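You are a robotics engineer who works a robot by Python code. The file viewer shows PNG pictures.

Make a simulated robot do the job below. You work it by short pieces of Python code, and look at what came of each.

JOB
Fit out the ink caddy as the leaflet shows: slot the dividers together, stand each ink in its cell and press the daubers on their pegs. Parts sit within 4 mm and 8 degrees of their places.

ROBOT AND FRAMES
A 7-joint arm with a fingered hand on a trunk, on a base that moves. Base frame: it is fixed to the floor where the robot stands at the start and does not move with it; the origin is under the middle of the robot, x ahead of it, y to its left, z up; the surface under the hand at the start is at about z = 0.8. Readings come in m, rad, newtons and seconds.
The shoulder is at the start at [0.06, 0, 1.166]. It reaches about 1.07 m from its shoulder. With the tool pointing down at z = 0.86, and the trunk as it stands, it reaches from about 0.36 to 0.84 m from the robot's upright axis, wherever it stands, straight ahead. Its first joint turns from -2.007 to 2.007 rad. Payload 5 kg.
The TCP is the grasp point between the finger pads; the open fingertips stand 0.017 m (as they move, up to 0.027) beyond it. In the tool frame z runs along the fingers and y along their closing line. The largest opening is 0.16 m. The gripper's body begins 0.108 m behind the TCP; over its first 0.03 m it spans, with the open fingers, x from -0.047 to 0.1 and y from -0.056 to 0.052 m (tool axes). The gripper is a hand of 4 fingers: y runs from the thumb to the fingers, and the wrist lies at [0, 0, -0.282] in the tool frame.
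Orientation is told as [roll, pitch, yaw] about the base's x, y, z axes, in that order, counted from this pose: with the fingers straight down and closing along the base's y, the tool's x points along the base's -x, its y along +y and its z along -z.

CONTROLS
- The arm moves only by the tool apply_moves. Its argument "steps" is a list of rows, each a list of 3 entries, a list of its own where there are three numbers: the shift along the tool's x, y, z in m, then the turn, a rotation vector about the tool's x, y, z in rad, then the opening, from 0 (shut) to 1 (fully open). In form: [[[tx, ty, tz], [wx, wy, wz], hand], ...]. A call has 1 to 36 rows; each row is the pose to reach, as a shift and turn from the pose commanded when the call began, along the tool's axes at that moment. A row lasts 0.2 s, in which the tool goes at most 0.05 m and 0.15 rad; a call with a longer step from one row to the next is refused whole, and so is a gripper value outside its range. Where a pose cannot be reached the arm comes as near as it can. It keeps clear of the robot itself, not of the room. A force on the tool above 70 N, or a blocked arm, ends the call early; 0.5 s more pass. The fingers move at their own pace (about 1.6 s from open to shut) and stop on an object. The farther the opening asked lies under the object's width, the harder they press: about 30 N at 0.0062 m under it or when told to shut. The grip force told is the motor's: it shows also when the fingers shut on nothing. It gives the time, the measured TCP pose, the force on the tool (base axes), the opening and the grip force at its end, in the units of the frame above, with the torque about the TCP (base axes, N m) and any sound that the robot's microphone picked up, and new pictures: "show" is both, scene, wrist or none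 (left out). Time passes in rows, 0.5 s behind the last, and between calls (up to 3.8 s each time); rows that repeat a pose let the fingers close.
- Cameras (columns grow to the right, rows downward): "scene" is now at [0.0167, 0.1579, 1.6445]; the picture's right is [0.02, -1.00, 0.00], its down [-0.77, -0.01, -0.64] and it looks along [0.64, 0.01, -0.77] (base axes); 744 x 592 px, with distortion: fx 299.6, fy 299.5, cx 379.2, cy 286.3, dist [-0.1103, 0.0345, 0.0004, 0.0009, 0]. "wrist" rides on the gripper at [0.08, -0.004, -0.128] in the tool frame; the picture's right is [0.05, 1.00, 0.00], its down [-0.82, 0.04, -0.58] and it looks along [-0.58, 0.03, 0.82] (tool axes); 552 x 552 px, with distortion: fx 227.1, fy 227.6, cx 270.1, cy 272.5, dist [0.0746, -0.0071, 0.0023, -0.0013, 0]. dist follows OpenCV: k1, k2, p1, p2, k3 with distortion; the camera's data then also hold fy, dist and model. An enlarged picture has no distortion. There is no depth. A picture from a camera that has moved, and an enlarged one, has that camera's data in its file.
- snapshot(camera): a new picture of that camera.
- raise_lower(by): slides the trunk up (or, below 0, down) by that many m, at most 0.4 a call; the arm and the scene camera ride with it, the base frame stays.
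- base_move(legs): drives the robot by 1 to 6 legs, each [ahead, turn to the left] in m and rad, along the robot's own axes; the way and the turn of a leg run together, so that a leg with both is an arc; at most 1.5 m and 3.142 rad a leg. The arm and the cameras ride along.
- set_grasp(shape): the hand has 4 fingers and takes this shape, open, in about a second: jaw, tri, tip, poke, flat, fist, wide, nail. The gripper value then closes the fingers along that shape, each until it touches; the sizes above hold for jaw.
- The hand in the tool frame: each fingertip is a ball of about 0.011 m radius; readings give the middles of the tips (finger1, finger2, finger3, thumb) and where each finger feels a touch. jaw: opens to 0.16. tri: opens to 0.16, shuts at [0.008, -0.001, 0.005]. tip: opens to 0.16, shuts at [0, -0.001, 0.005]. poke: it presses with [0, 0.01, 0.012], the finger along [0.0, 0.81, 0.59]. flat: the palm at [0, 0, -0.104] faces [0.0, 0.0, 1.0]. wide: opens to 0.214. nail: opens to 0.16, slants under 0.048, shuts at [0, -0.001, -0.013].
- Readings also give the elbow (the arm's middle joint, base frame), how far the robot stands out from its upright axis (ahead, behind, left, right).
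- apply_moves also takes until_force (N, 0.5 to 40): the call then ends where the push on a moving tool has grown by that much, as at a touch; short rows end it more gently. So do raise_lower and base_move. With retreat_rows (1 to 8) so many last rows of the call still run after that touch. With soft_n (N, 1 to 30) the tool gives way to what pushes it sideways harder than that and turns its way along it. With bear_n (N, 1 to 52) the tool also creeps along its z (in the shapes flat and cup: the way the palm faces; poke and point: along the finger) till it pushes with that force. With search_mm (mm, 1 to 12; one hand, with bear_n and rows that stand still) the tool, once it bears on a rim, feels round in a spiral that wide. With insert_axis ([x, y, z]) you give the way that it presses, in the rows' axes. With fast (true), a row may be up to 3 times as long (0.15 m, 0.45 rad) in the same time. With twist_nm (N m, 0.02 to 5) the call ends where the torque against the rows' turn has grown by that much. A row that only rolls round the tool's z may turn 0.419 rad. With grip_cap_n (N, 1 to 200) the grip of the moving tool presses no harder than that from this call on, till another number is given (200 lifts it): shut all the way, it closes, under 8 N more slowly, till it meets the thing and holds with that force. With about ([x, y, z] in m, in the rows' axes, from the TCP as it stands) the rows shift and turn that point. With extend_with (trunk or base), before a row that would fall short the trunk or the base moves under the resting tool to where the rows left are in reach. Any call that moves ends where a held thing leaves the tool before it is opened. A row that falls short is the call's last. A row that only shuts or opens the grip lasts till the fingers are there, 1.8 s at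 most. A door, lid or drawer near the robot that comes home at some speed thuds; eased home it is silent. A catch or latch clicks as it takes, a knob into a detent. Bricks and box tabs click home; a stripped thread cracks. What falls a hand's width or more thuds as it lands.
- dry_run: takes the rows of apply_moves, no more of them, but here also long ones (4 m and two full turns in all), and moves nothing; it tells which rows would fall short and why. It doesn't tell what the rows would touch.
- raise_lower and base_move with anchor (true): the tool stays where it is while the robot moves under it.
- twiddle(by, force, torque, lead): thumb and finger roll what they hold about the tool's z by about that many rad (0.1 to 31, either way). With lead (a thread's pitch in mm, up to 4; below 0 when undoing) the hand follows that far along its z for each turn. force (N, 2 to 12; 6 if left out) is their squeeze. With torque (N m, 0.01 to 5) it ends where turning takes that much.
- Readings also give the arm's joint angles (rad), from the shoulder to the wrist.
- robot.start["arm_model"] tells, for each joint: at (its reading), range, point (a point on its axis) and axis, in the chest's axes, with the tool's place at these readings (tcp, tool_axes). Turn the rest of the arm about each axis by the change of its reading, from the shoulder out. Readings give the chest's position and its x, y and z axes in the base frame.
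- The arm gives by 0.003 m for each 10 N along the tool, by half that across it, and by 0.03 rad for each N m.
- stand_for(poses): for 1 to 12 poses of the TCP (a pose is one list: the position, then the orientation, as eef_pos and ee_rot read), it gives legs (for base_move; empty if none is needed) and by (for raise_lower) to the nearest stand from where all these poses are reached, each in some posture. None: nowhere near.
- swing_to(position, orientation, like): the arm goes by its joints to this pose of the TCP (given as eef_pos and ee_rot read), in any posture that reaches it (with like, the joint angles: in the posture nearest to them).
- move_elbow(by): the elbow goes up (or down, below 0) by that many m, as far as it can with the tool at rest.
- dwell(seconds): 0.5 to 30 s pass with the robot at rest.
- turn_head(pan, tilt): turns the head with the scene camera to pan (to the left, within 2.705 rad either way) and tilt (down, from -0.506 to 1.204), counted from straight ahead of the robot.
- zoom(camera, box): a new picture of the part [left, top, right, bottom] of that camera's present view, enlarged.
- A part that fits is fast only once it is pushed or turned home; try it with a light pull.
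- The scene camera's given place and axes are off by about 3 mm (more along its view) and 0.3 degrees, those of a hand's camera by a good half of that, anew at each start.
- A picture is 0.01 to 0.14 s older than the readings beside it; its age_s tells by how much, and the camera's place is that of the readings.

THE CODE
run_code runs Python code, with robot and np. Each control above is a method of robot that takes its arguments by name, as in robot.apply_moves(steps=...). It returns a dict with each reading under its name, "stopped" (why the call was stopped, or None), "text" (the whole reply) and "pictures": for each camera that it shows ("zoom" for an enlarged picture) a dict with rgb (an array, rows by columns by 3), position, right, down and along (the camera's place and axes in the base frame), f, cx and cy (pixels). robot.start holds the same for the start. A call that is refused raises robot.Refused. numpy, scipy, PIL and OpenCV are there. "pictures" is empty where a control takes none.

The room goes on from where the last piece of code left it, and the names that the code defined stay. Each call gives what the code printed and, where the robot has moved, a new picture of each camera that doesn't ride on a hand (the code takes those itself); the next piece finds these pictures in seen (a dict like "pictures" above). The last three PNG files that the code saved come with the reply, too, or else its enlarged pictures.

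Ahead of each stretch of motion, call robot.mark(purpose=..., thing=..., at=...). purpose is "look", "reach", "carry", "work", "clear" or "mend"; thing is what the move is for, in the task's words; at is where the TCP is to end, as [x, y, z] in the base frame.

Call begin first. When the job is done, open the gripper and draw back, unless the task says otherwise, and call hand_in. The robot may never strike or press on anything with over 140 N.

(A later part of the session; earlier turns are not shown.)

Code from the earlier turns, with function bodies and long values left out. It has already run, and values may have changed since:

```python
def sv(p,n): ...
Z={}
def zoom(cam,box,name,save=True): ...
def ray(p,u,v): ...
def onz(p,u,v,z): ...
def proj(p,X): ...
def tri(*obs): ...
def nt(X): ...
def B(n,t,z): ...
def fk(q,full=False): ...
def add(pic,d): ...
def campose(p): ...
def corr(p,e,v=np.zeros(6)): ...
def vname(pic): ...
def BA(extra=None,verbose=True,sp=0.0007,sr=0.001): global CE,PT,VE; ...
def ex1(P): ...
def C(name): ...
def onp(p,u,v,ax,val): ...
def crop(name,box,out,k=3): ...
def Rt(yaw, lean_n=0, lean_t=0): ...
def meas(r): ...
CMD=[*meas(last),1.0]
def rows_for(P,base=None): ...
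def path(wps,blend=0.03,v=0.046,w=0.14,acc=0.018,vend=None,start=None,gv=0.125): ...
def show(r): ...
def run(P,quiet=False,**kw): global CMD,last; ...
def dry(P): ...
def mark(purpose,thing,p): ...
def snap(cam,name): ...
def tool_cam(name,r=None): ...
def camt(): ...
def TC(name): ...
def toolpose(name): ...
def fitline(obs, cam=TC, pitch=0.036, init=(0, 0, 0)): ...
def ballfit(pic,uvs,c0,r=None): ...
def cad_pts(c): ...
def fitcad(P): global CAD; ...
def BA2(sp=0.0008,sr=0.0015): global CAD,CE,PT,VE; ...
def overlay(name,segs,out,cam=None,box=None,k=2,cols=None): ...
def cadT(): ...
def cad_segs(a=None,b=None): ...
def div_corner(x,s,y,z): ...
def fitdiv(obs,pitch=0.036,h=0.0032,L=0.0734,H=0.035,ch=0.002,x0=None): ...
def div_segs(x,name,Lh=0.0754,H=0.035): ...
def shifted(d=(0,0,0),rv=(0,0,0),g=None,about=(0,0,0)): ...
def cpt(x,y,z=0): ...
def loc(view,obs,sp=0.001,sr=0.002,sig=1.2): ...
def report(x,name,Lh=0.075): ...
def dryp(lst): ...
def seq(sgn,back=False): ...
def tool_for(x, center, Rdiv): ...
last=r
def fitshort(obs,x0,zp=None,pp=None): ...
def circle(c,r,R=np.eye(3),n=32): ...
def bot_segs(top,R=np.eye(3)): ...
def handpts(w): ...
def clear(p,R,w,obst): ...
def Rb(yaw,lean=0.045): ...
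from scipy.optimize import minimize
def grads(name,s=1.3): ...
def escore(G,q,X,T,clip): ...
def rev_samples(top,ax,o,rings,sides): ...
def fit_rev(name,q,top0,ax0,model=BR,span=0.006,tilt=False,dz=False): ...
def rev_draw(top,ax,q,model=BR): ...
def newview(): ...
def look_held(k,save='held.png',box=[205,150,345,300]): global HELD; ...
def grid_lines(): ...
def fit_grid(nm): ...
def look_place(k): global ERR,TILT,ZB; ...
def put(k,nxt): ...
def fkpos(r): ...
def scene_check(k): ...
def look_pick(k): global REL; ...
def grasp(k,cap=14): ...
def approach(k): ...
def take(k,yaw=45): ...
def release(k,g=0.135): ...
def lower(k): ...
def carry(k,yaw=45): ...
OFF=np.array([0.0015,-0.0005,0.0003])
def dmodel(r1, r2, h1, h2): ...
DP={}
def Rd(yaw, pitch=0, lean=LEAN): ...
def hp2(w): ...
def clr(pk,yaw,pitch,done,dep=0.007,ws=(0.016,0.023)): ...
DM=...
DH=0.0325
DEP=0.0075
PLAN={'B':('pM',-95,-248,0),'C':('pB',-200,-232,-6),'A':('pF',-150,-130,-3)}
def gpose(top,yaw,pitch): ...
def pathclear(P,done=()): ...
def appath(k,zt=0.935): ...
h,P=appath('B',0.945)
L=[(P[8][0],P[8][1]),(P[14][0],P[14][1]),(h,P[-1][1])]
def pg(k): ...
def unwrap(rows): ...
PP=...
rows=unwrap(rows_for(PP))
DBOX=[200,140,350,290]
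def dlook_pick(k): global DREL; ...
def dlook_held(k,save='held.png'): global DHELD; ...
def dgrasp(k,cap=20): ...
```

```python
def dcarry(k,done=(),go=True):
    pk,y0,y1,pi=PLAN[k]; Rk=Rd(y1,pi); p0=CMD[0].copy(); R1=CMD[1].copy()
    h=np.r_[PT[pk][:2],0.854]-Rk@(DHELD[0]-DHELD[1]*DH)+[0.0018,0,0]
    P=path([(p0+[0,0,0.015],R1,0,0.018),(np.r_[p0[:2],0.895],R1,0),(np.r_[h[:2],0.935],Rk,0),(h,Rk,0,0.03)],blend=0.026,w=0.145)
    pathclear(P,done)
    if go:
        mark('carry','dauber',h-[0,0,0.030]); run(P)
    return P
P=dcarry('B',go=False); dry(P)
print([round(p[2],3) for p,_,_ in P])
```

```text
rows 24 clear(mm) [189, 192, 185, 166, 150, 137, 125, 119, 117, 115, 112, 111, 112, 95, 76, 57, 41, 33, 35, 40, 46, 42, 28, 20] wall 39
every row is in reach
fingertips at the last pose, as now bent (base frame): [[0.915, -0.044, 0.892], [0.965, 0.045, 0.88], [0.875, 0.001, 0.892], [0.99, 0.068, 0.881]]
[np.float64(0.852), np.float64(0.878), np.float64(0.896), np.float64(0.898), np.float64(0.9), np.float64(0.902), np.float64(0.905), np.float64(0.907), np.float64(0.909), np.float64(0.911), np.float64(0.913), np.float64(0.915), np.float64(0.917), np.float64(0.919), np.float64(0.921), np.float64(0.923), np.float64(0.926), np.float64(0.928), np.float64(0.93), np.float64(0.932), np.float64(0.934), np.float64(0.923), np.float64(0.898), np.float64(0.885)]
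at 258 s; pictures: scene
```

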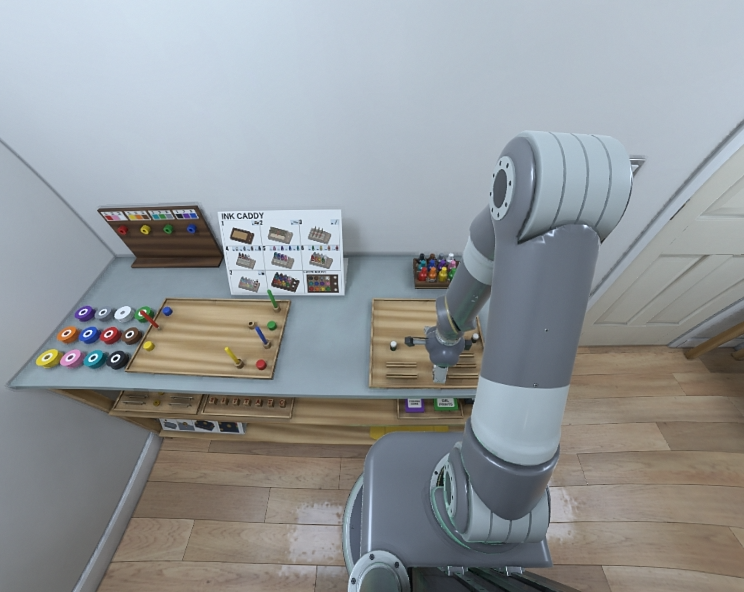

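```python
dcarry('B')
nm=dlook_held('B'); n2=vname(nm)+'_g'; zoom('wrist',[170,120,380,330],n2)
zoom('scene',[430,235,490,295],'s_c')
```

```text
rows 24 clear(mm) [189, 192, 185, 166, 150, 137, 125, 119, 117, 115, 112, 111, 112, 95, 76, 57, 41, 33, 35, 40, 46, 42, 28, 20] wall 39
t=263.7 stop=None pos=[ 0.9299 -0.3049  0.8842] d_cmd(mm)=[-0.9467 -2.6179 -0.6935] drot(mrad)=[ 0.0408 -5.385   8.2362] F=[-0.932   0.3625  0.1   ] T=[-0.0223 -0.0021  0.03  ] w=0.0138 gf=19.7
    fingertips: [[0.0299, 0.0945, 0.0038], [0.0002, 0.0159, 0.0049], [-0.0305, 0.098, 0.0039], [-0.0002, -0.0184, 0.0033]] | touch: [-, [-0.0013, 0.0091, 0.0071], -, [-0.0008, -0.0088, 0.007]] | joint angles: [-0.052, 1.203, -0.614, 0.874, 0.178, 1.447, 1.899] | joints allow a turn about the tool's z of: [1.222, -5.411] | trunk travel left (down, up): [-0.776, 0.214]
B in hand top [-0.0054 -1.2113 -1.8799] axis [ 0.0293  0.0242 -0.9993] (nominal [ 0.      0.025  -0.9997] ) bottom [-0.959  -1.9962 30.5966] score 0.7
at 264 s; pictures: scene, held.png, w81_g.png, s_c.png
```

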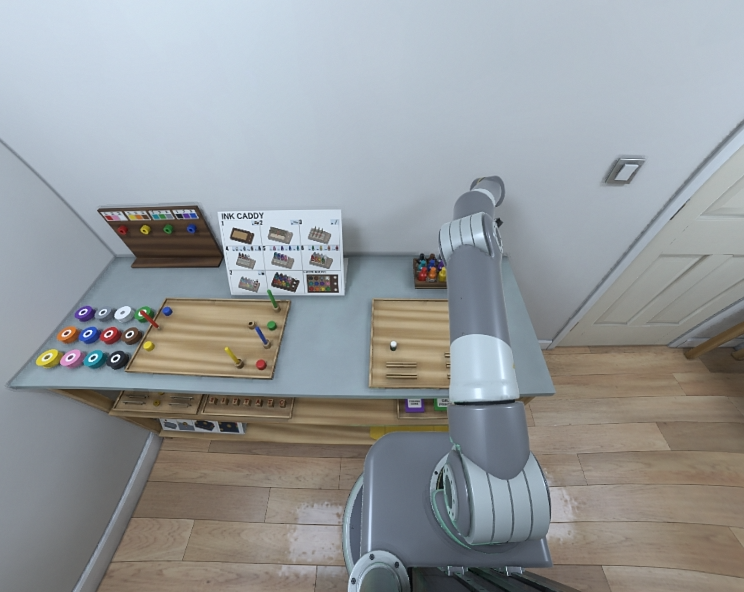

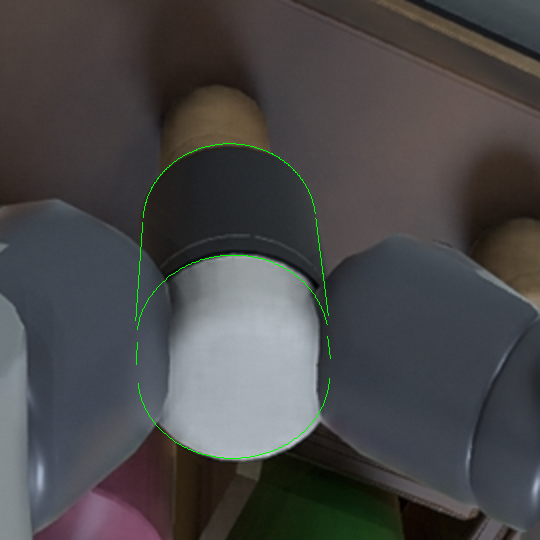

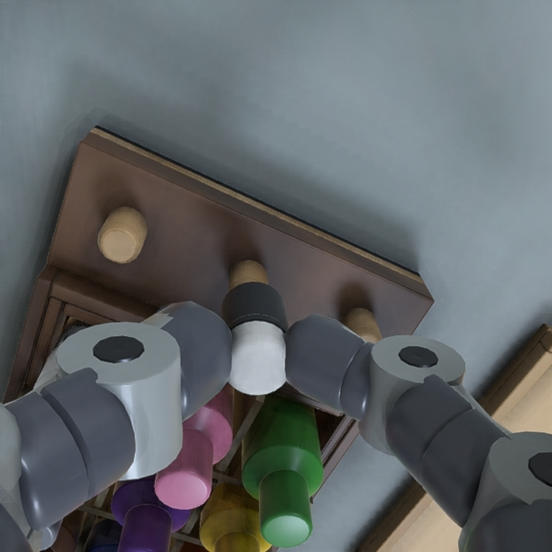

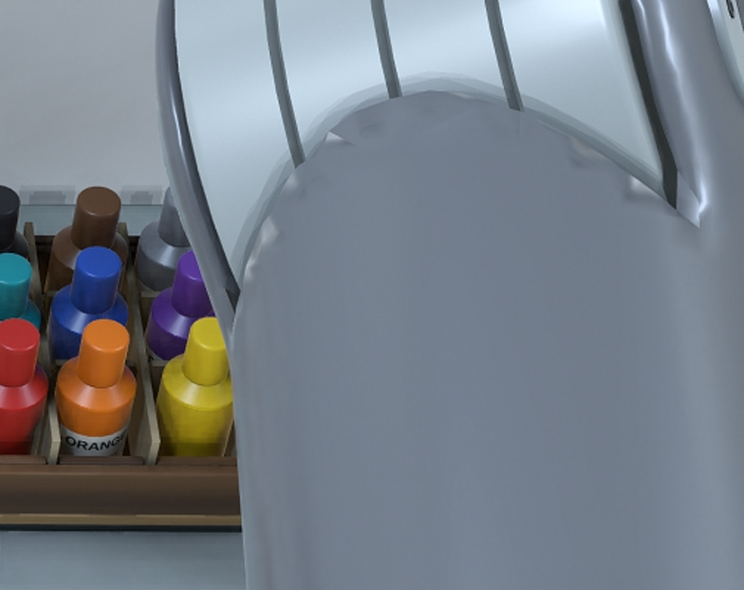

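```python
v=vname(nm); q=C(n2)
def pmodel(r=0.0064,rt=0.0048,ch=0.002,H=0.016,top=True):
    rings=[(H,r,-1.4,1.4,30)]+([(0,rt,0,6.2,30),(ch,r,1.7,4.58,20)] if top else [])
    return (rings,[(ch+0.001 if top else 0.008,H-0.001,r,10)])
u=proj(q,PT['pB']-[0,0,0.008])[0]*210/552+[170,120]
zoom('wrist',[int(u[0]-22),int(u[1]-22),int(u[0]+22),int(u[1]+22)],v+'_p')
q=C(v+'_p')
def sc(y,G):
    x=y/1000
    return -escore(G,q,*rev_samples(np.array([x[0],x[1],0.840]),np.array([0,0,1.]),q['position'],*pmodel(*x[2:])),0.01)
y0=np.r_[PT['pB'][:2],0.0064,0.0048,0.002,0.016]*1000
for sg in (12,7,4):
    G=grads(v+'_p',sg)
    r=minimize(sc,y0,args=(G,),method='Nelder-Mead',options=dict(initial_simplex=np.vstack([y0,y0+0.5*np.eye(6)]),xatol=0.02,fatol=1e-5,maxiter=3000)); y0=r.x
print(y0,-r.fun,PT['pB']); x=y0/1000
overlay(v+'_p',rev_draw(np.array([x[0],x[1],0.84]),np.array([0,0,1.]),q,pmodel(*x[2:])),'peg.png',k=1)
```

```text
[ 972.8747 -300.4248    6.3546    5.2119    1.619    14.7419] 0.9165551744784872 [ 0.9716 -0.3009  0.8401]
at 264 s; pictures: w81_p.png, peg.png
```

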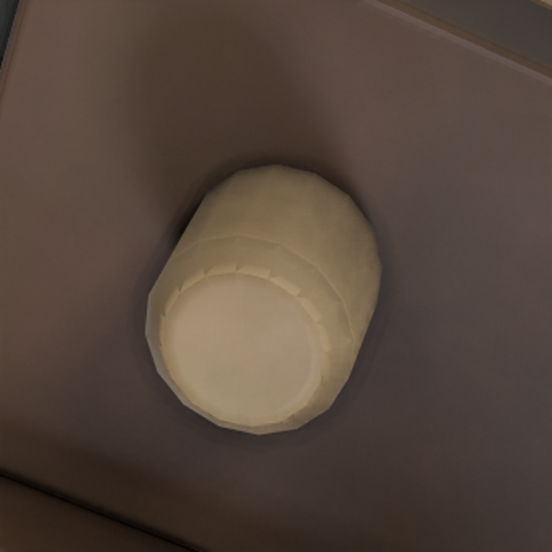

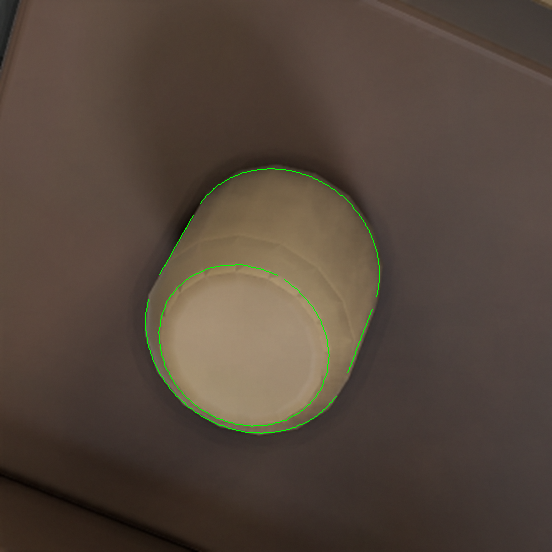

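```python
PM_full=pmodel(0.00635,0.0052,0.0016,0.0148); PM_base=pmodel(0.00635,0.0052,0.0016,0.0148,top=False)
def fit_peg(v,pk,model,guess=np.zeros(3)):
    q0=C(v+'_g'); u=proj(q0,PT[pk]-[0,0,0.008])[0]*210/552+[170,120]; n=v+'_'+pk
    zoom('wrist',[int(u[0]-35),int(u[1]-35),int(u[0]+35),int(u[1]+35)],n,save=False)
    q=C(n); top,ax,s=fit_rev(n,q,PT[pk]+guess,[0,0,1],model=model,span=0.003); print(pk,'seen-map',(top-PT[pk])*1000,round(s,2)); return top,n
res={pk:fit_peg(v,pk,m) for pk,m in (('pB',PM_full),('pM',PM_base),('pF',PM_base))}
tp,tR=toolpose(nm); top=tp+tR@DHELD[0]; ax=tR@DHELD[1]; bot=top-ax*DH
print('dauber bottom',bot,'axis',ax,'err',(res['pM'][0]-bot)*1000, 'tool',tp,'cmd',CMD[0],'fk',fkpos(last))
q=C(n2)
segs=sum([rev_draw(res[k][0],np.array([0,0,1.]),q,PM_full) for k in res],[])+[list(l) for l in grid_lines()]
overlay(n2,segs+rev_draw(top,ax,q,DM),'place.png',k=2)
fit_grid(n2); print(VE[v]*1000); VE.pop(v)
```

```text
pB seen-map [1.2416 0.3288 0.    ] 0.89
pM seen-map [1.5752 0.1494 0.    ] 0.84
pF seen-map [2.0079 0.0749 0.    ] 0.64
dauber bottom [ 0.9311 -0.3045  0.8544] axis [ 0.008  -0.0276  0.9996] err [  0.0034   3.4594 -14.3108] tool [ 0.9302 -0.3058  0.8851] cmd [ 0.9309 -0.3023  0.8849] fk [ 0.9314 -0.3051  0.8848]
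grid corr(mm) [-0.5741 -1.2596 -0.4903] score 0.23
[-1.2741 -0.4096 -0.2903  0.5     0.5     0.    ]
at 264 s; pictures: place.png
```

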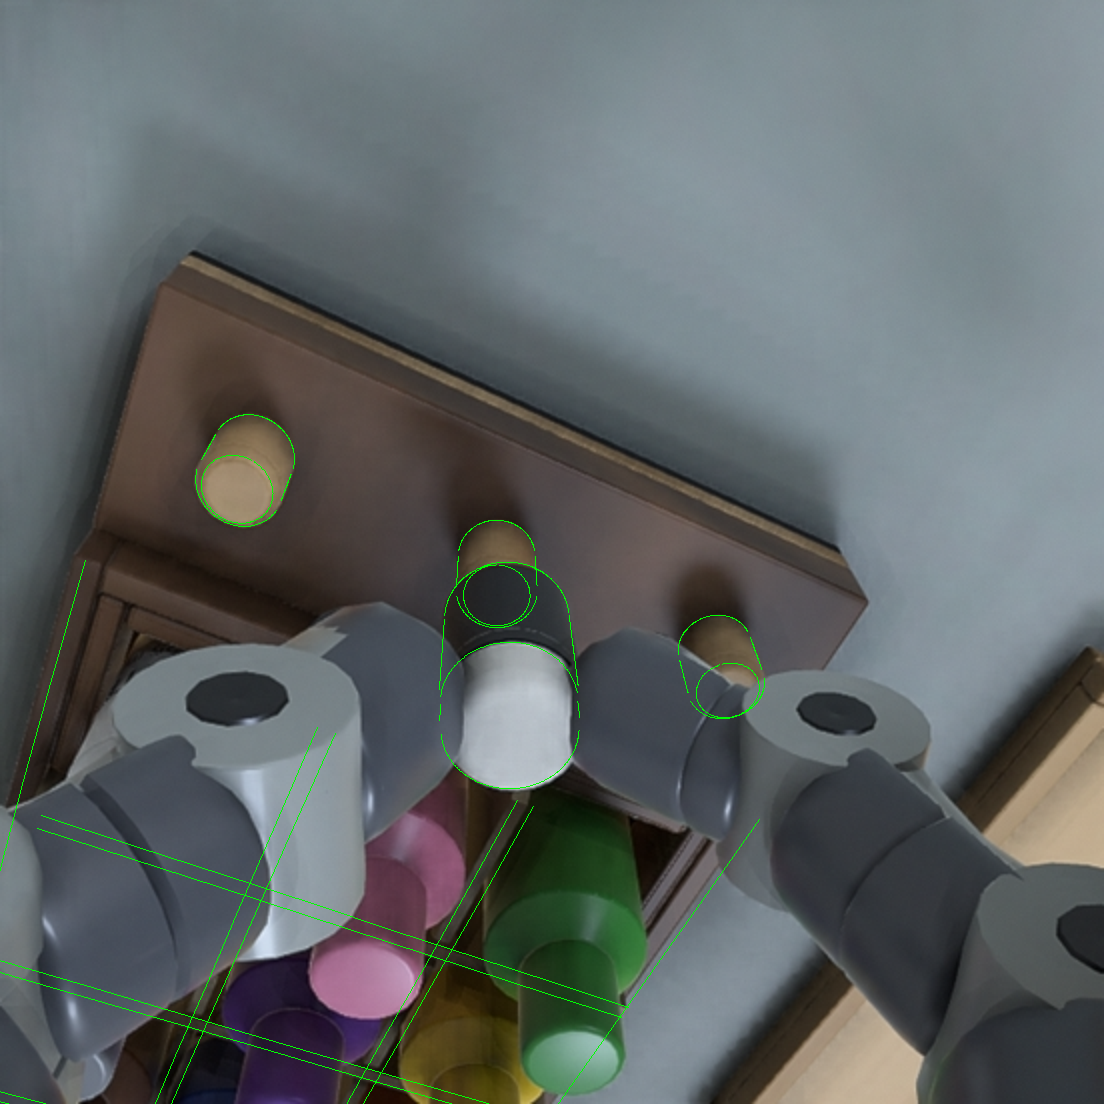

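```python
def dlook_place(k,others=()):
    global DERR
    pk=PLAN[k][0]; nm=dlook_held(k,None); v=vname(nm); n2=v+'_g'; zoom('wrist',[170,120,380,330],n2,save=False)
    tp,tR=toolpose(nm); top=tp+tR@DHELD[0]; ax=tR@DHELD[1]; bot=top-ax*DH
    res={o:fit_peg(v,o,m,np.array([0.001,0,0]))[0] for o,m in [(pk,PM_base)]+list(others)}
    for o in res: print('  via',o,(res[o]-PT[o]+PT[pk]-bot)*1000)
    DERR=res[pk]-bot; print('axis',ax,'tool',tp,'cmd',CMD[0],'fk',fkpos(last))
    q=C(n2); segs=sum([rev_draw(res[o],np.array([0,0,1.]),q,PM_full) for o in res],[])
    overlay(n2,segs+rev_draw(top,ax,q,DM),'place.png',k=2,box=(80,120,460,440)); return res
mark('carry','dauber',CMD[0]+[0,0.0035,-0.030])
E=np.array([0,0.0035,0])
r=run([shifted(E*0.7-[0,0,0.004]),shifted(E-[0,0,0.009]),shifted(E-[0,0,0.0112])],until_force=3)
res=dlook_place('B',[('pB',PM_full)])
```

```text
t=264.6 stop=None pos=[ 0.9299 -0.2986  0.8735] d_cmd(mm)=[-0.9512  0.2146 -0.1935] drot(mrad)=[ 1.4914 -3.7116 -3.7688] F=[-0.409   0.0518 -0.5   ] T=[-0.0129 -0.0057  0.02  ] w=0.0138 gf=20.1
    fingertips: [[0.0299, 0.0945, 0.0038], [0.0002, 0.0159, 0.0049], [-0.0305, 0.098, 0.0039], [-0.0002, -0.0184, 0.0033]] | touch: [-, [-0.0008, 0.0091, 0.0065], -, [-0.0016, -0.0079, 0.0065]] | joint angles: [-0.059, 1.216, -0.611, 0.878, 0.19, 1.428, 1.918] | joints allow a turn about the tool's z of: [1.222, -5.411] | trunk travel left (down, up): [-0.776, 0.214]
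B in hand top [ 0.0325 -1.3148 -1.9611] axis [ 0.0282  0.0199 -0.9994] (nominal [ 0.      0.025  -0.9997] ) bottom [-0.8856 -1.9622 30.5195] score 0.73
pM seen-map [1.1423 0.4815 0.    ] 0.87
pB seen-map [0.8721 0.5747 0.    ] 0.86
  via pM [-0.3778 -1.9029 -3.2741]
  via pB [-0.6481 -1.8097 -3.2741]
axis [ 0.0115 -0.0248  0.9996] tool [ 0.9302 -0.3001  0.8739] cmd [ 0.9309 -0.2988  0.8737] fk [ 0.9316 -0.2997  0.8738]
at 265 s; pictures: scene, place.png
```

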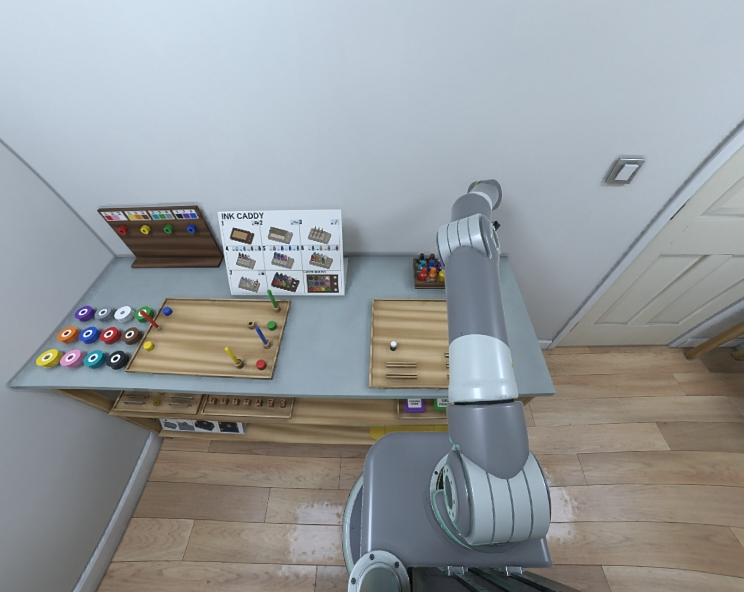

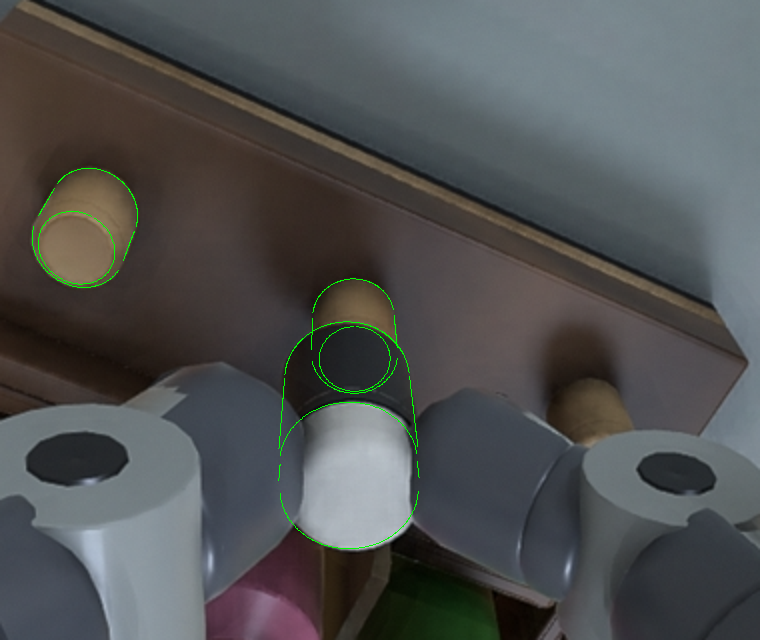

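```python
def dlower(E,D,uf=4):
    E=np.r_[E[:2],0]; mark('work','dauber',CMD[0]+E-[0,0,D])
    zs=[0.0008,0.0022,0.004,0.006,0.0085,0.011,0.0135]; zs=zs+list(np.arange(0.0155,D+0.002,0.0015))
    r=run([shifted(E-[0,0,z]) for z in zs],until_force=uf)
    z=(meas(r)[0][2]+fkpos(r)[2])/2-(DHELD[0]-DHELD[1]*DH)[2]; print('bottom z',round(z,4)); return r
r=dlower(np.array([-0.0003,-0.0016]),0.0185)
print(r['text'])
nm=dlook_held('B'); zoom('wrist',[170,120,380,330],vname(nm)+'_g')
```

```text
t=267.6 stop=stopped in row 11: the force on the tool changed by as much as was asked; the commanded pose now lies on the row's line, as far along as the tool got pos=[ 0.9313 -0.3019  0.8562] d_cmd(mm)=[0. 0. 0.] drot(mrad)=[0. 0. 0.] F=[ 0.2794 -2.0401  0.9   ] T=[-0.0212  0.0834  0.    ] w=0.0138 gf=19.9
    fingertips: [[0.0299, 0.0945, 0.0038], [0.0002, 0.0159, 0.0049], [-0.0305, 0.098, 0.0039], [-0.0002, -0.0184, 0.0033]] | touch: [-, [-0.0003, 0.0092, 0.0085], -, [-0.0011, -0.0095, 0.0059]] | joint angles: [-0.054, 1.243, -0.606, 0.871, 0.204, 1.403, 1.927] | joints allow a turn about the tool's z of: [1.222, -5.411] | trunk travel left (down, up): [-0.776, 0.214] | heard: snap | stopped in row 11: the force on the tool changed by as much as was asked; the commanded pose now lies on the row's line, as far along as the tool got
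bottom z 0.8254
time: 267.6
eef_pos: [0.9774, 0.0563, 0.8562]
ee_rot: [0.021, 0.0, 2.324]
force: [1.0, -1.8, 0.9]
ft_torque: [-0.05, 0.07, 0.0]
width: 0.0138
finger_force: 19.9
shape: tip
fingertips: [[0.0299, 0.0945, 0.0038], [0.0002, 0.0159, 0.0049], [-0.0305, 0.098, 0.0039], [-0.0002, -0.0184, 0.0033]]
touch: [-, [-0.0003, 0.0092, 0.0085], -, [-0.0011, -0.0095, 0.0059]]
joint angles: [-0.054, 1.243, -0.606, 0.871, 0.204, 1.403, 1.927]
elbow: [0.6044, 0.0657, 1.2584]
joints allow a turn about the tool's z of: [1.222, -5.411]
trunk travel left (down, up): [-0.776, 0.214]
robot x, y, heading: [0.197, -0.0898, 0.365]
stands out: [0.857, 0.302, 0.345, 0.345]
chest position: [0.1971, -0.0905, 1.1664]
chest axes: [[0.9329, 0.3602, -0.0001], [-0.3602, 0.9329, 0.0001], [0.0001, -0.0001, 1.0]]
head pan, tilt: [0.016, 0.878]
heard: snap
stopped in row 11: the force on the tool changed by as much as was asked; the commanded pose now lies on the row's line, as far along as the tool got
B in hand top [ 0.5155 -1.4026 -2.6749] axis [ 0.0151  0.009  -0.9998] (nominal [ 0.      0.025  -0.9997] ) bottom [ 0.0245 -1.6952 29.82  ] score 0.71
at 268 s; pictures: scene, held.png, w83_g.png
```

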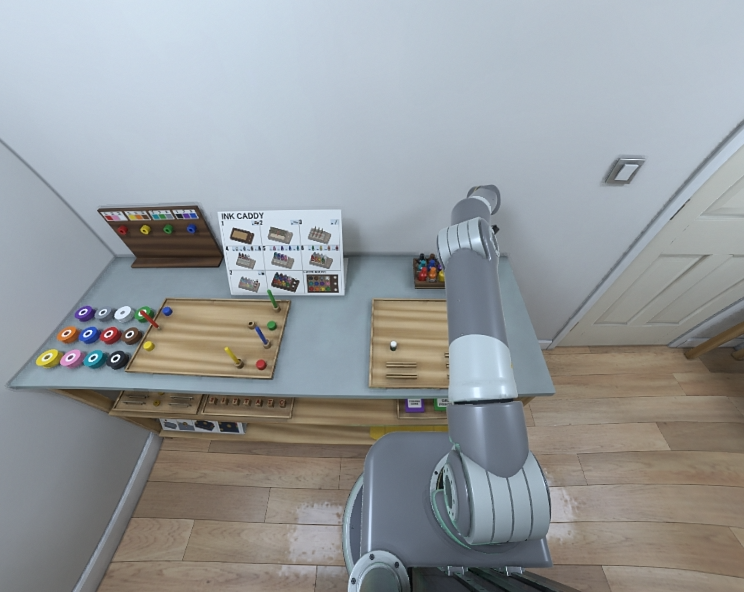

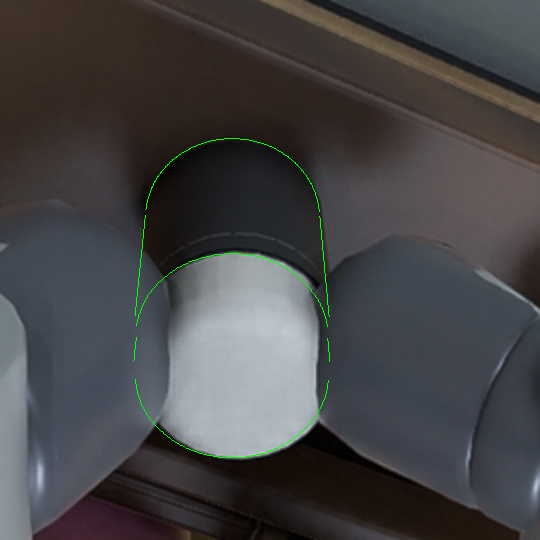

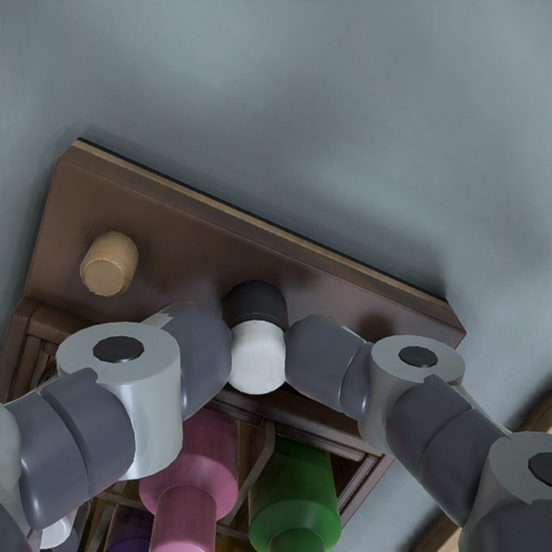

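```python
def drelease(g=0.145):
    mark('clear','dauber',CMD[0]); r=run([shifted(g=g)],quiet=True); print('released',r['width'],r['finger_force'],r.get('touch'),r.get('heard'))
drelease()
def appath(k,zt=0.915):
    pk,y0,y1,pi=PLAN[k]; h,Rk=gpose(DP[k],y0,pi); h=h+OFF+[0.0008,0,0.0005]; p0=CMD[0].copy(); Rn=CMD[1].copy(); g0=CMD[2]
    return h,path([(p0+[0,0,0.022],Rn,g0,0.02),(np.r_[p0[:2],zt],Rn,g0),(np.r_[h[:2],0.89],Rk,0.2),(h+[0,0,0.025],Rk,0.2,0.03),(h,Rk,0.2,0.012)],blend=0.026,w=0.145)
h,P=appath('C',0.92); pathclear(P,['pM'])
zoom('wrist',DBOX,'w_chk')
print(robot.dry_run(steps=rows_for(P))['text'])
```

```text
released 0.0232 0.0 None None
rows 13 clear(mm) [4, 22, 34, 29, 37, 64, 102, 144, 186, 197, 194, 192, 190] wall 39
every row is in reach
fingertips at the last pose, as now bent (base frame): [[0.743, -0.15, 0.851], [0.712, -0.059, 0.833], [0.683, -0.153, 0.845], [0.711, -0.014, 0.834]]
at 269 s; pictures: scene, w_chk.png
```

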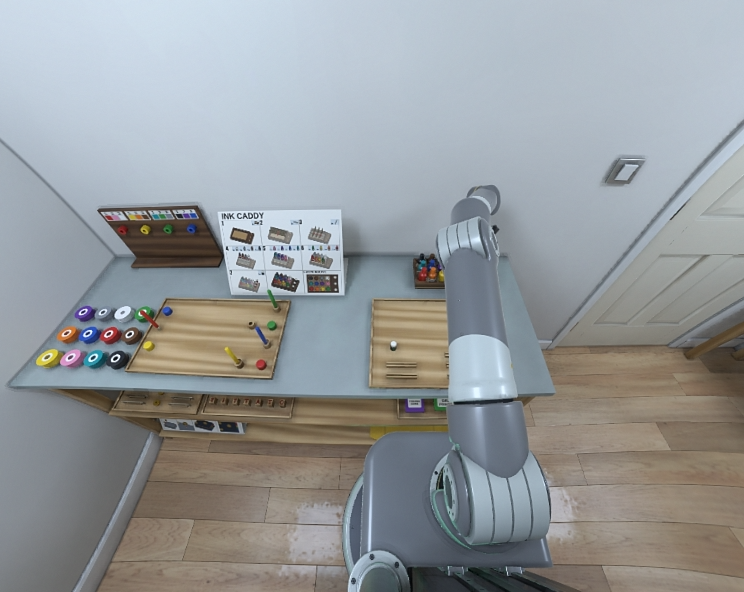

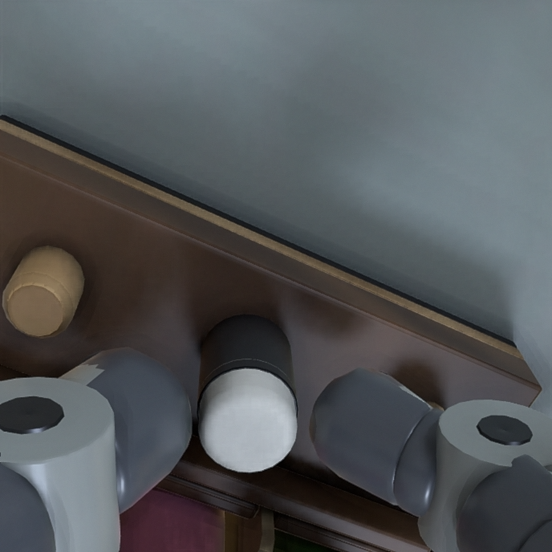

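```python
mark('reach','dauber',h)
r=run(P); nm=dlook_pick('C'); zoom('scene',[415,240,480,296],'s_c')
```

```text
t=272.0 stop=None pos=[ 0.6495 -0.2925  0.8393] d_cmd(mm)=[-1.1174  0.3217  1.0289] drot(mrad)=[ 1.7223  4.3611 -0.9548] F=[-0.7611 -0.0258 -1.1   ] T=[0.0016 0.0316 0.02  ] w=0.0317 gf=0.1
    fingertips: [[0.0293, 0.1242, -0.0138], [0.0, 0.0256, 0.0058], [-0.0296, 0.1221, -0.0118], [-0.0001, -0.0282, 0.0036]] | joint angles: [-0.019, 0.613, -0.335, 2.166, 0.407, 0.379, 1.101] | joints allow a turn about the tool's z of: [2.793, -5.411] | trunk travel left (down, up): [-0.776, 0.214]
C seen-map(mm) [ 2.9294 -1.0633  0.    ] score 0.91 needed shift [ 0.6542 -0.7255 -1.755 ]
at 272 s; pictures: scene, pick.png, s_c.png
```

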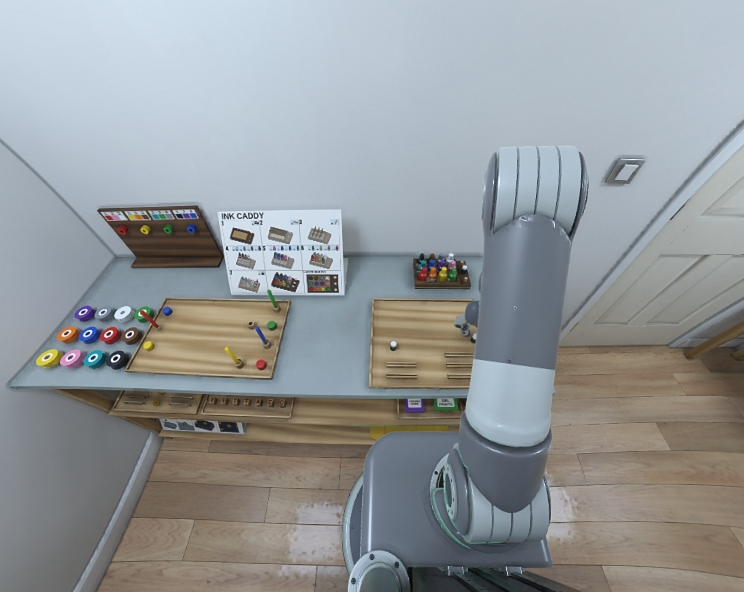

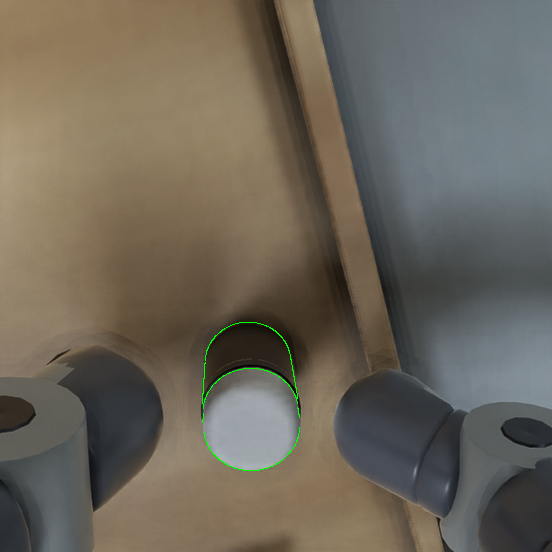

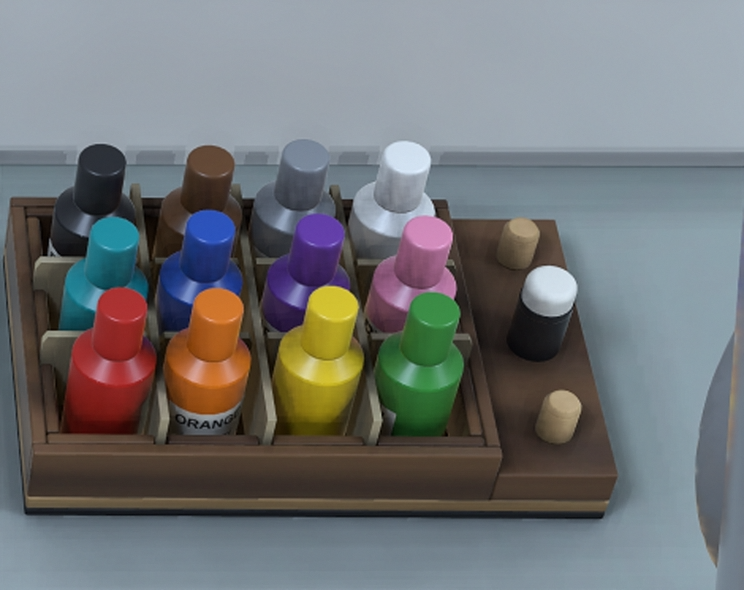

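```python
dgrasp('C')
P=dcarry('C',['pM'],go=False); print(robot.dry_run(steps=rows_for(P))['text']); print(np.round([p for p,_,_ in P],3))
```

```text
t=273.7 stop=None pos=[ 0.6505 -0.2924  0.8372] d_cmd(mm)=[-0.6946  1.0574  0.1574] drot(mrad)=[ 1.7223  4.3611 -0.9548] F=[0.2124 1.0977 1.    ] T=[0.   0.   0.03] w=0.0146 gf=20.3
    fingertips: [[0.0305, 0.1121, -0.0037], [-0.0004, 0.0167, 0.0047], [-0.0297, 0.1121, -0.0037], [-0.0007, -0.0171, 0.0029]] | touch: [-, [-0.0002, 0.0103, 0.0067], -, [-0.0002, -0.007, 0.0063]] | joint angles: [-0.016, 0.614, -0.332, 2.166, 0.41, 0.375, 1.1] | joints allow a turn about the tool's z of: [2.793, -5.411] | trunk travel left (down, up): [-0.776, 0.214]
C in hand top [ 1.4719 -1.139  -2.3603] axis [-0.0103 -0.0028 -0.9999] (nominal [ 0.1045  0.025  -0.9942] ) bottom [ 1.8076 -1.0487 30.1378] score 0.6
rows 12 clear(mm) [193, 199, 177, 135, 93, 59, 34, 37, 42, 37, 22, 17] wall 9
every row is in reach
fingertips at the last pose, as now bent (base frame): [[0.979, -0.035, 0.893], [1.002, 0.061, 0.878], [0.927, -0.005, 0.887], [1.019, 0.09, 0.879]]
[[ 0.651 -0.294  0.852]
 [ 0.652 -0.294  0.879]
 [ 0.679 -0.294  0.898]
 [ 0.723 -0.294  0.904]
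 [ 0.768 -0.295  0.91 ]
 [ 0.813 -0.295  0.915]
 [ 0.858 -0.296  0.921]
 [ 0.902 -0.296  0.926]
 [ 0.947 -0.297  0.932]
 [ 0.967 -0.297  0.922]
 [ 0.97  -0.297  0.897]
 [ 0.97  -0.297  0.884]]
at 274 s; pictures: scene, held.png
```

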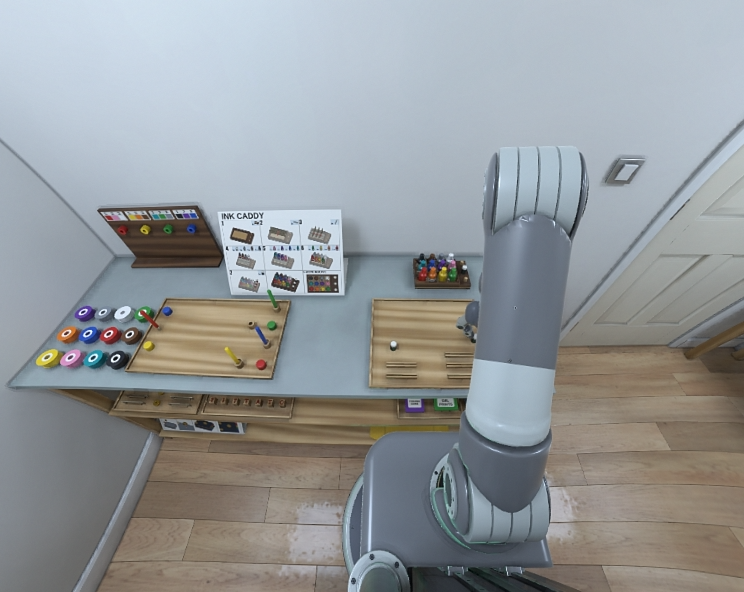

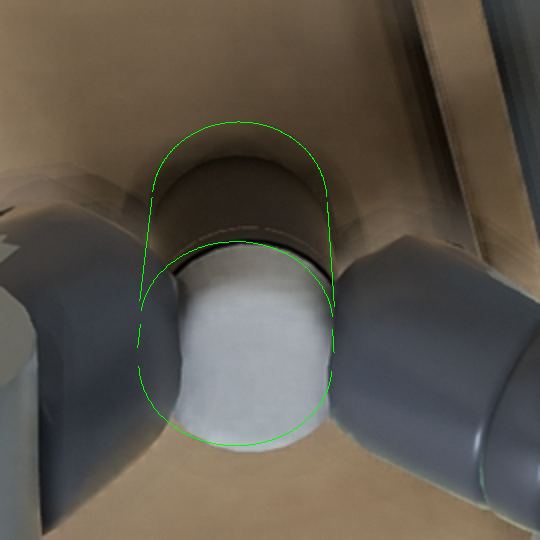

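```python
def fit_d(nm,q,t0,a0):
    p=dict(Z[nm]); g=np.log(p['rgb'].astype(float)+12); p['rgb']=np.clip((g-np.log(20))/(np.log(267)-np.log(20))*255,0,255).astype(np.uint8); Z['w_tmp']=p
    e1=np.cross(a0,[0,1,0]); e1/=np.linalg.norm(e1); e2=np.cross(a0,e1)
    def pose(y):
        x=y/1000; ax=a0+(x[2]*e1+x[3]*e2)/DH; ax/=np.linalg.norm(ax); return t0+x[0]*e1+x[1]*e2+x[4]*a0,ax
    def f(y,G,c): return -escore(G,q,*rev_samples(*pose(y),q['position'],*DM),c)+0.004*y[4]**2+0.006*(y[2]**2+y[3]**2)
    G=grads('w_tmp',3); gg=np.arange(-3,3.1,0.5)
    y0=min((np.array([a,b,0,0,0]) for a in gg for b in gg),key=lambda y:f(y,G,0.03))
    for s,c in ((3,0.03),(1.3,0.05)):
        G=grads('w_tmp',s); r=minimize(f,y0,args=(G,c),method='Nelder-Mead',options=dict(initial_simplex=np.vstack([y0,y0+0.4*np.eye(5)]),xatol=0.02,fatol=1e-5)); y0=r.x
    return (*pose(y0),-r.fun)
def dlook_held(k,save='held.png'):
    global DHELD
    v=newview(); nm=v+'_a'; zoom('wrist',DBOX,nm,save=False)
    R=Rd(PLAN[k][1],PLAN[k][3]); a0=R.T@[0,0,1]; t0=np.array([0,-0.001,0.005])+a0*DEP
    q=TC(nm); top,ax,s=fit_d(nm,q,t0,a0)
    DHELD=(top,ax); print(k,'in hand top',top*1000,'axis',ax,'(nominal',a0,') bottom',(top-ax*DH)*1000,'score',round(s,2))
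    if save: overlay('w_tmp',rev_draw(top,ax,q,DM),save,cam=q,k=2,box=(130,250,400,520))
    return nm
dlook_held('C')
```

```text
C in hand top [ 1.7012  0.0238 -2.2827] axis [ 0.115   0.0172 -0.9932] (nominal [ 0.1045  0.025  -0.9942] ) bottom [-2.0372 -0.5343 29.9968] score 0.49
at 274 s; pictures: held.png
```

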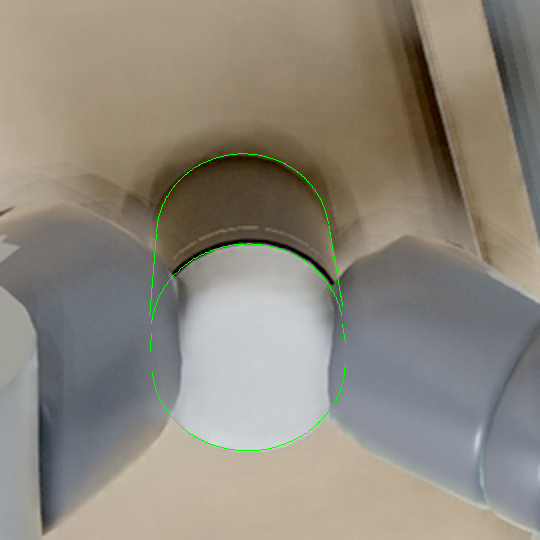

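```python
def dcarry(k,done=(),go=True,zb=0.847):
    pk,y0,y1,pi=PLAN[k]; Rk=Rd(y1,pi); p0=CMD[0].copy(); R1=CMD[1].copy()
    h=np.r_[PT[pk][:2],zb]-Rk@(DHELD[0]-DHELD[1]*DH)+[0.0015,0,0]
    P=path([(p0+[0,0,0.015],R1,0,0.018),(np.r_[p0[:2],0.895],R1,0),(np.r_[h[:2],0.925],Rk,0),(h+[0,0,0.014],Rk,0,0.025),(h,Rk,0,0.01)],blend=0.024,w=0.145)
    pathclear(P,done)
    if go:
        mark('carry','dauber',h-[0,0,zb-0.825]); run(P)
    return P
dcarry('C',['pM'])
res=dlook_place('C')
```

```text
rows 13 clear(mm) [193, 199, 178, 135, 93, 57, 30, 31, 35, 34, 26, 20, 14] wall 6
t=276.8 stop=None pos=[ 0.9713 -0.2962  0.8752] d_cmd(mm)=[-1.3175  3.6642 -1.8494] drot(mrad)=[-1.3924  1.2608  3.1563] F=[ 0.492   0.9889 -0.2   ] T=[-0.0274 -0.043  -0.01  ] w=0.014 gf=20.2
    fingertips: [[0.0302, 0.094, 0.0039], [-0.0002, 0.0155, 0.0048], [-0.0301, 0.0956, 0.0028], [-0.0007, -0.0171, 0.0029]] | touch: [-, [0.0001, 0.009, 0.008], -, [-0.0006, -0.0091, 0.0072]] | joint angles: [-0.061, 1.283, -0.621, 0.724, 0.141, 1.405, 1.745] | joints allow a turn about the tool's z of: [1.396, -5.061] | trunk travel left (down, up): [-0.776, 0.214]
C in hand top [ 1.7218 -0.8925 -1.8318] axis [ 0.1184  0.0066 -0.9929] (nominal [ 0.1045  0.025  -0.9942] ) bottom [-2.1259 -1.1083 30.4389] score 0.48
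pB seen-map [0.4905 0.8171 0.    ] 0.86
  via pB [ 0.6232 -1.7768 -6.6113]
axis [0.0265 0.0027 0.9996] tool [ 0.9707 -0.2976  0.8772] cmd [ 0.9726 -0.2999  0.877 ] fk [ 0.9719 -0.2975  0.8766]
at 277 s; pictures: scene, place.png
```

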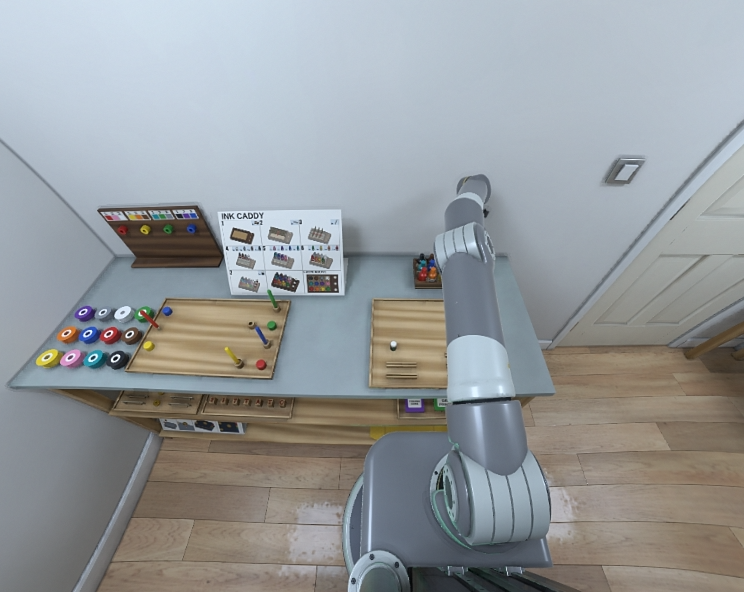

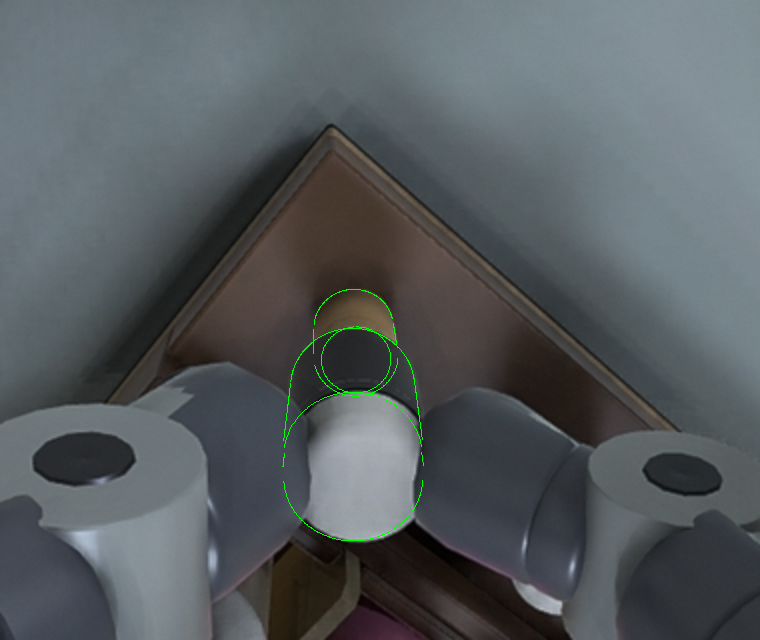

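```python
E=np.array([0.0004,-0.0008,0]); mark('carry','dauber',CMD[0]+E-[0,0,0.022])
r=run([shifted(E-[0,0,0.002]),shifted(E-[0,0,0.004])],until_force=3)
res=dlook_place('C')
```

```text
t=277.5 stop=None pos=[ 0.9714 -0.2986  0.8707] d_cmd(mm)=[-1.5832  2.0514 -2.3494] drot(mrad)=[-1.3918  1.2615  2.1563] F=[ 1.1909 -0.2487 -0.2   ] T=[-0.0295 -0.0207  0.01  ] w=0.014 gf=20.6
    fingertips: [[0.0302, 0.094, 0.0039], [-0.0002, 0.0155, 0.0048], [-0.0301, 0.0956, 0.0028], [-0.0007, -0.0171, 0.0029]] | touch: [-, [-0.0003, 0.0089, 0.0072], -, [0.0003, -0.008, 0.0069]] | joint angles: [-0.056, 1.293, -0.62, 0.714, 0.143, 1.403, 1.747] | joints allow a turn about the tool's z of: [1.396, -5.061] | trunk travel left (down, up): [-0.776, 0.214]
C in hand top [ 1.5552 -0.351  -1.4977] axis [ 0.1154  0.0241 -0.993 ] (nominal [ 0.1045  0.025  -0.9942] ) bottom [-2.1957 -1.135  30.7756] score 0.5
pB seen-map [0.7005 0.4465 0.    ] 0.52
  via pB [ 0.7116 -0.0666 -1.2407]
axis [ 0.0126 -0.0056  0.9999] tool [ 0.9709 -0.2997  0.8722] cmd [ 0.973  -0.3007  0.873 ] fk [ 0.9727 -0.2992  0.8721]
at 278 s; pictures: scene, place.png
```

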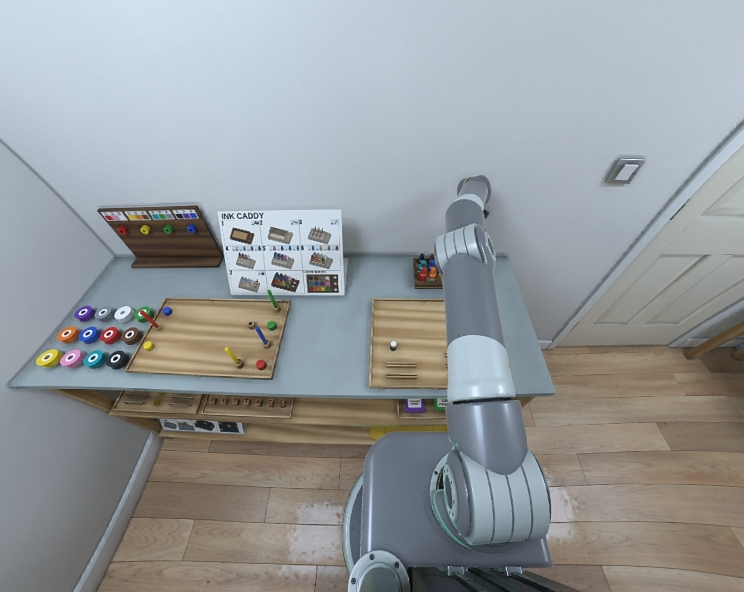

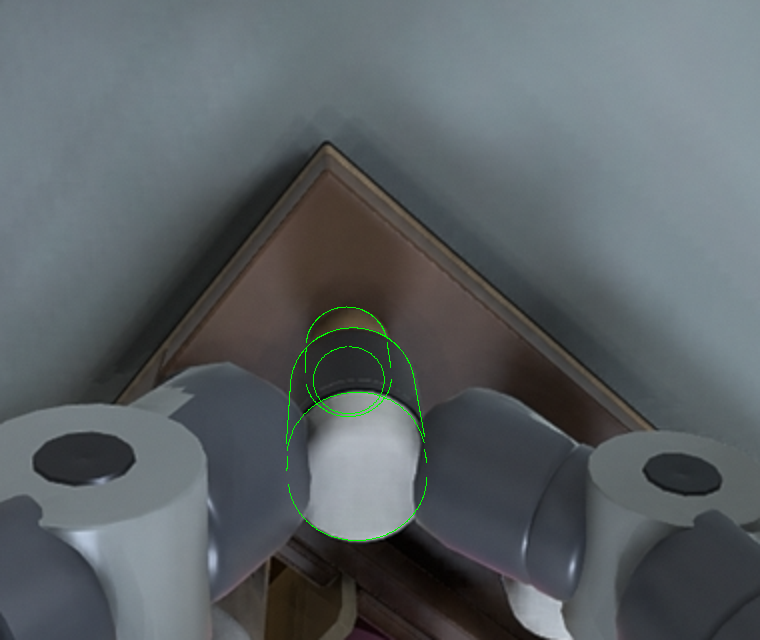

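```python
r=dlower(np.array([0.0005,0.0002]),0.0175,uf=5)
nm=dlook_held('C',None); zoom('wrist',[170,120,380,330],vname(nm)+'_g')
```

```text
t=280.3 stop=stopped in row 10: the force on the tool changed by as much as was asked; the commanded pose now lies on the row's line, as far along as the tool got pos=[ 0.9728 -0.299   0.8561] d_cmd(mm)=[0. 0. 0.] drot(mrad)=[0. 0. 0.] F=[ 0.0258 -0.7611  2.5   ] T=[-0.0259 -0.0114  0.    ] w=0.0139 gf=19.8
    fingertips: [[0.0302, 0.094, 0.0039], [-0.0002, 0.0155, 0.0048], [-0.0301, 0.0956, 0.0028], [0.0002, -0.0174, 0.0032]] | touch: [-, [0.0, 0.0091, 0.0069], -, [-0.0003, -0.0077, 0.0052]] | joint angles: [-0.052, 1.318, -0.614, 0.703, 0.152, 1.382, 1.758] | joints allow a turn about the tool's z of: [1.396, -5.061] | trunk travel left (down, up): [-0.776, 0.214] | heard: snap | stopped in row 10: the force on the tool changed by as much as was asked; the commanded pose now lies on the row's line, as far along as the tool got
bottom z 0.8253
C in hand top [ 1.7205 -1.0301 -1.6087] axis [ 0.1128  0.0114 -0.9936] (nominal [ 0.1045  0.025  -0.9942] ) bottom [-1.9453 -1.4001 30.6818] score 0.55
at 280 s; pictures: scene, w89_g.png
```

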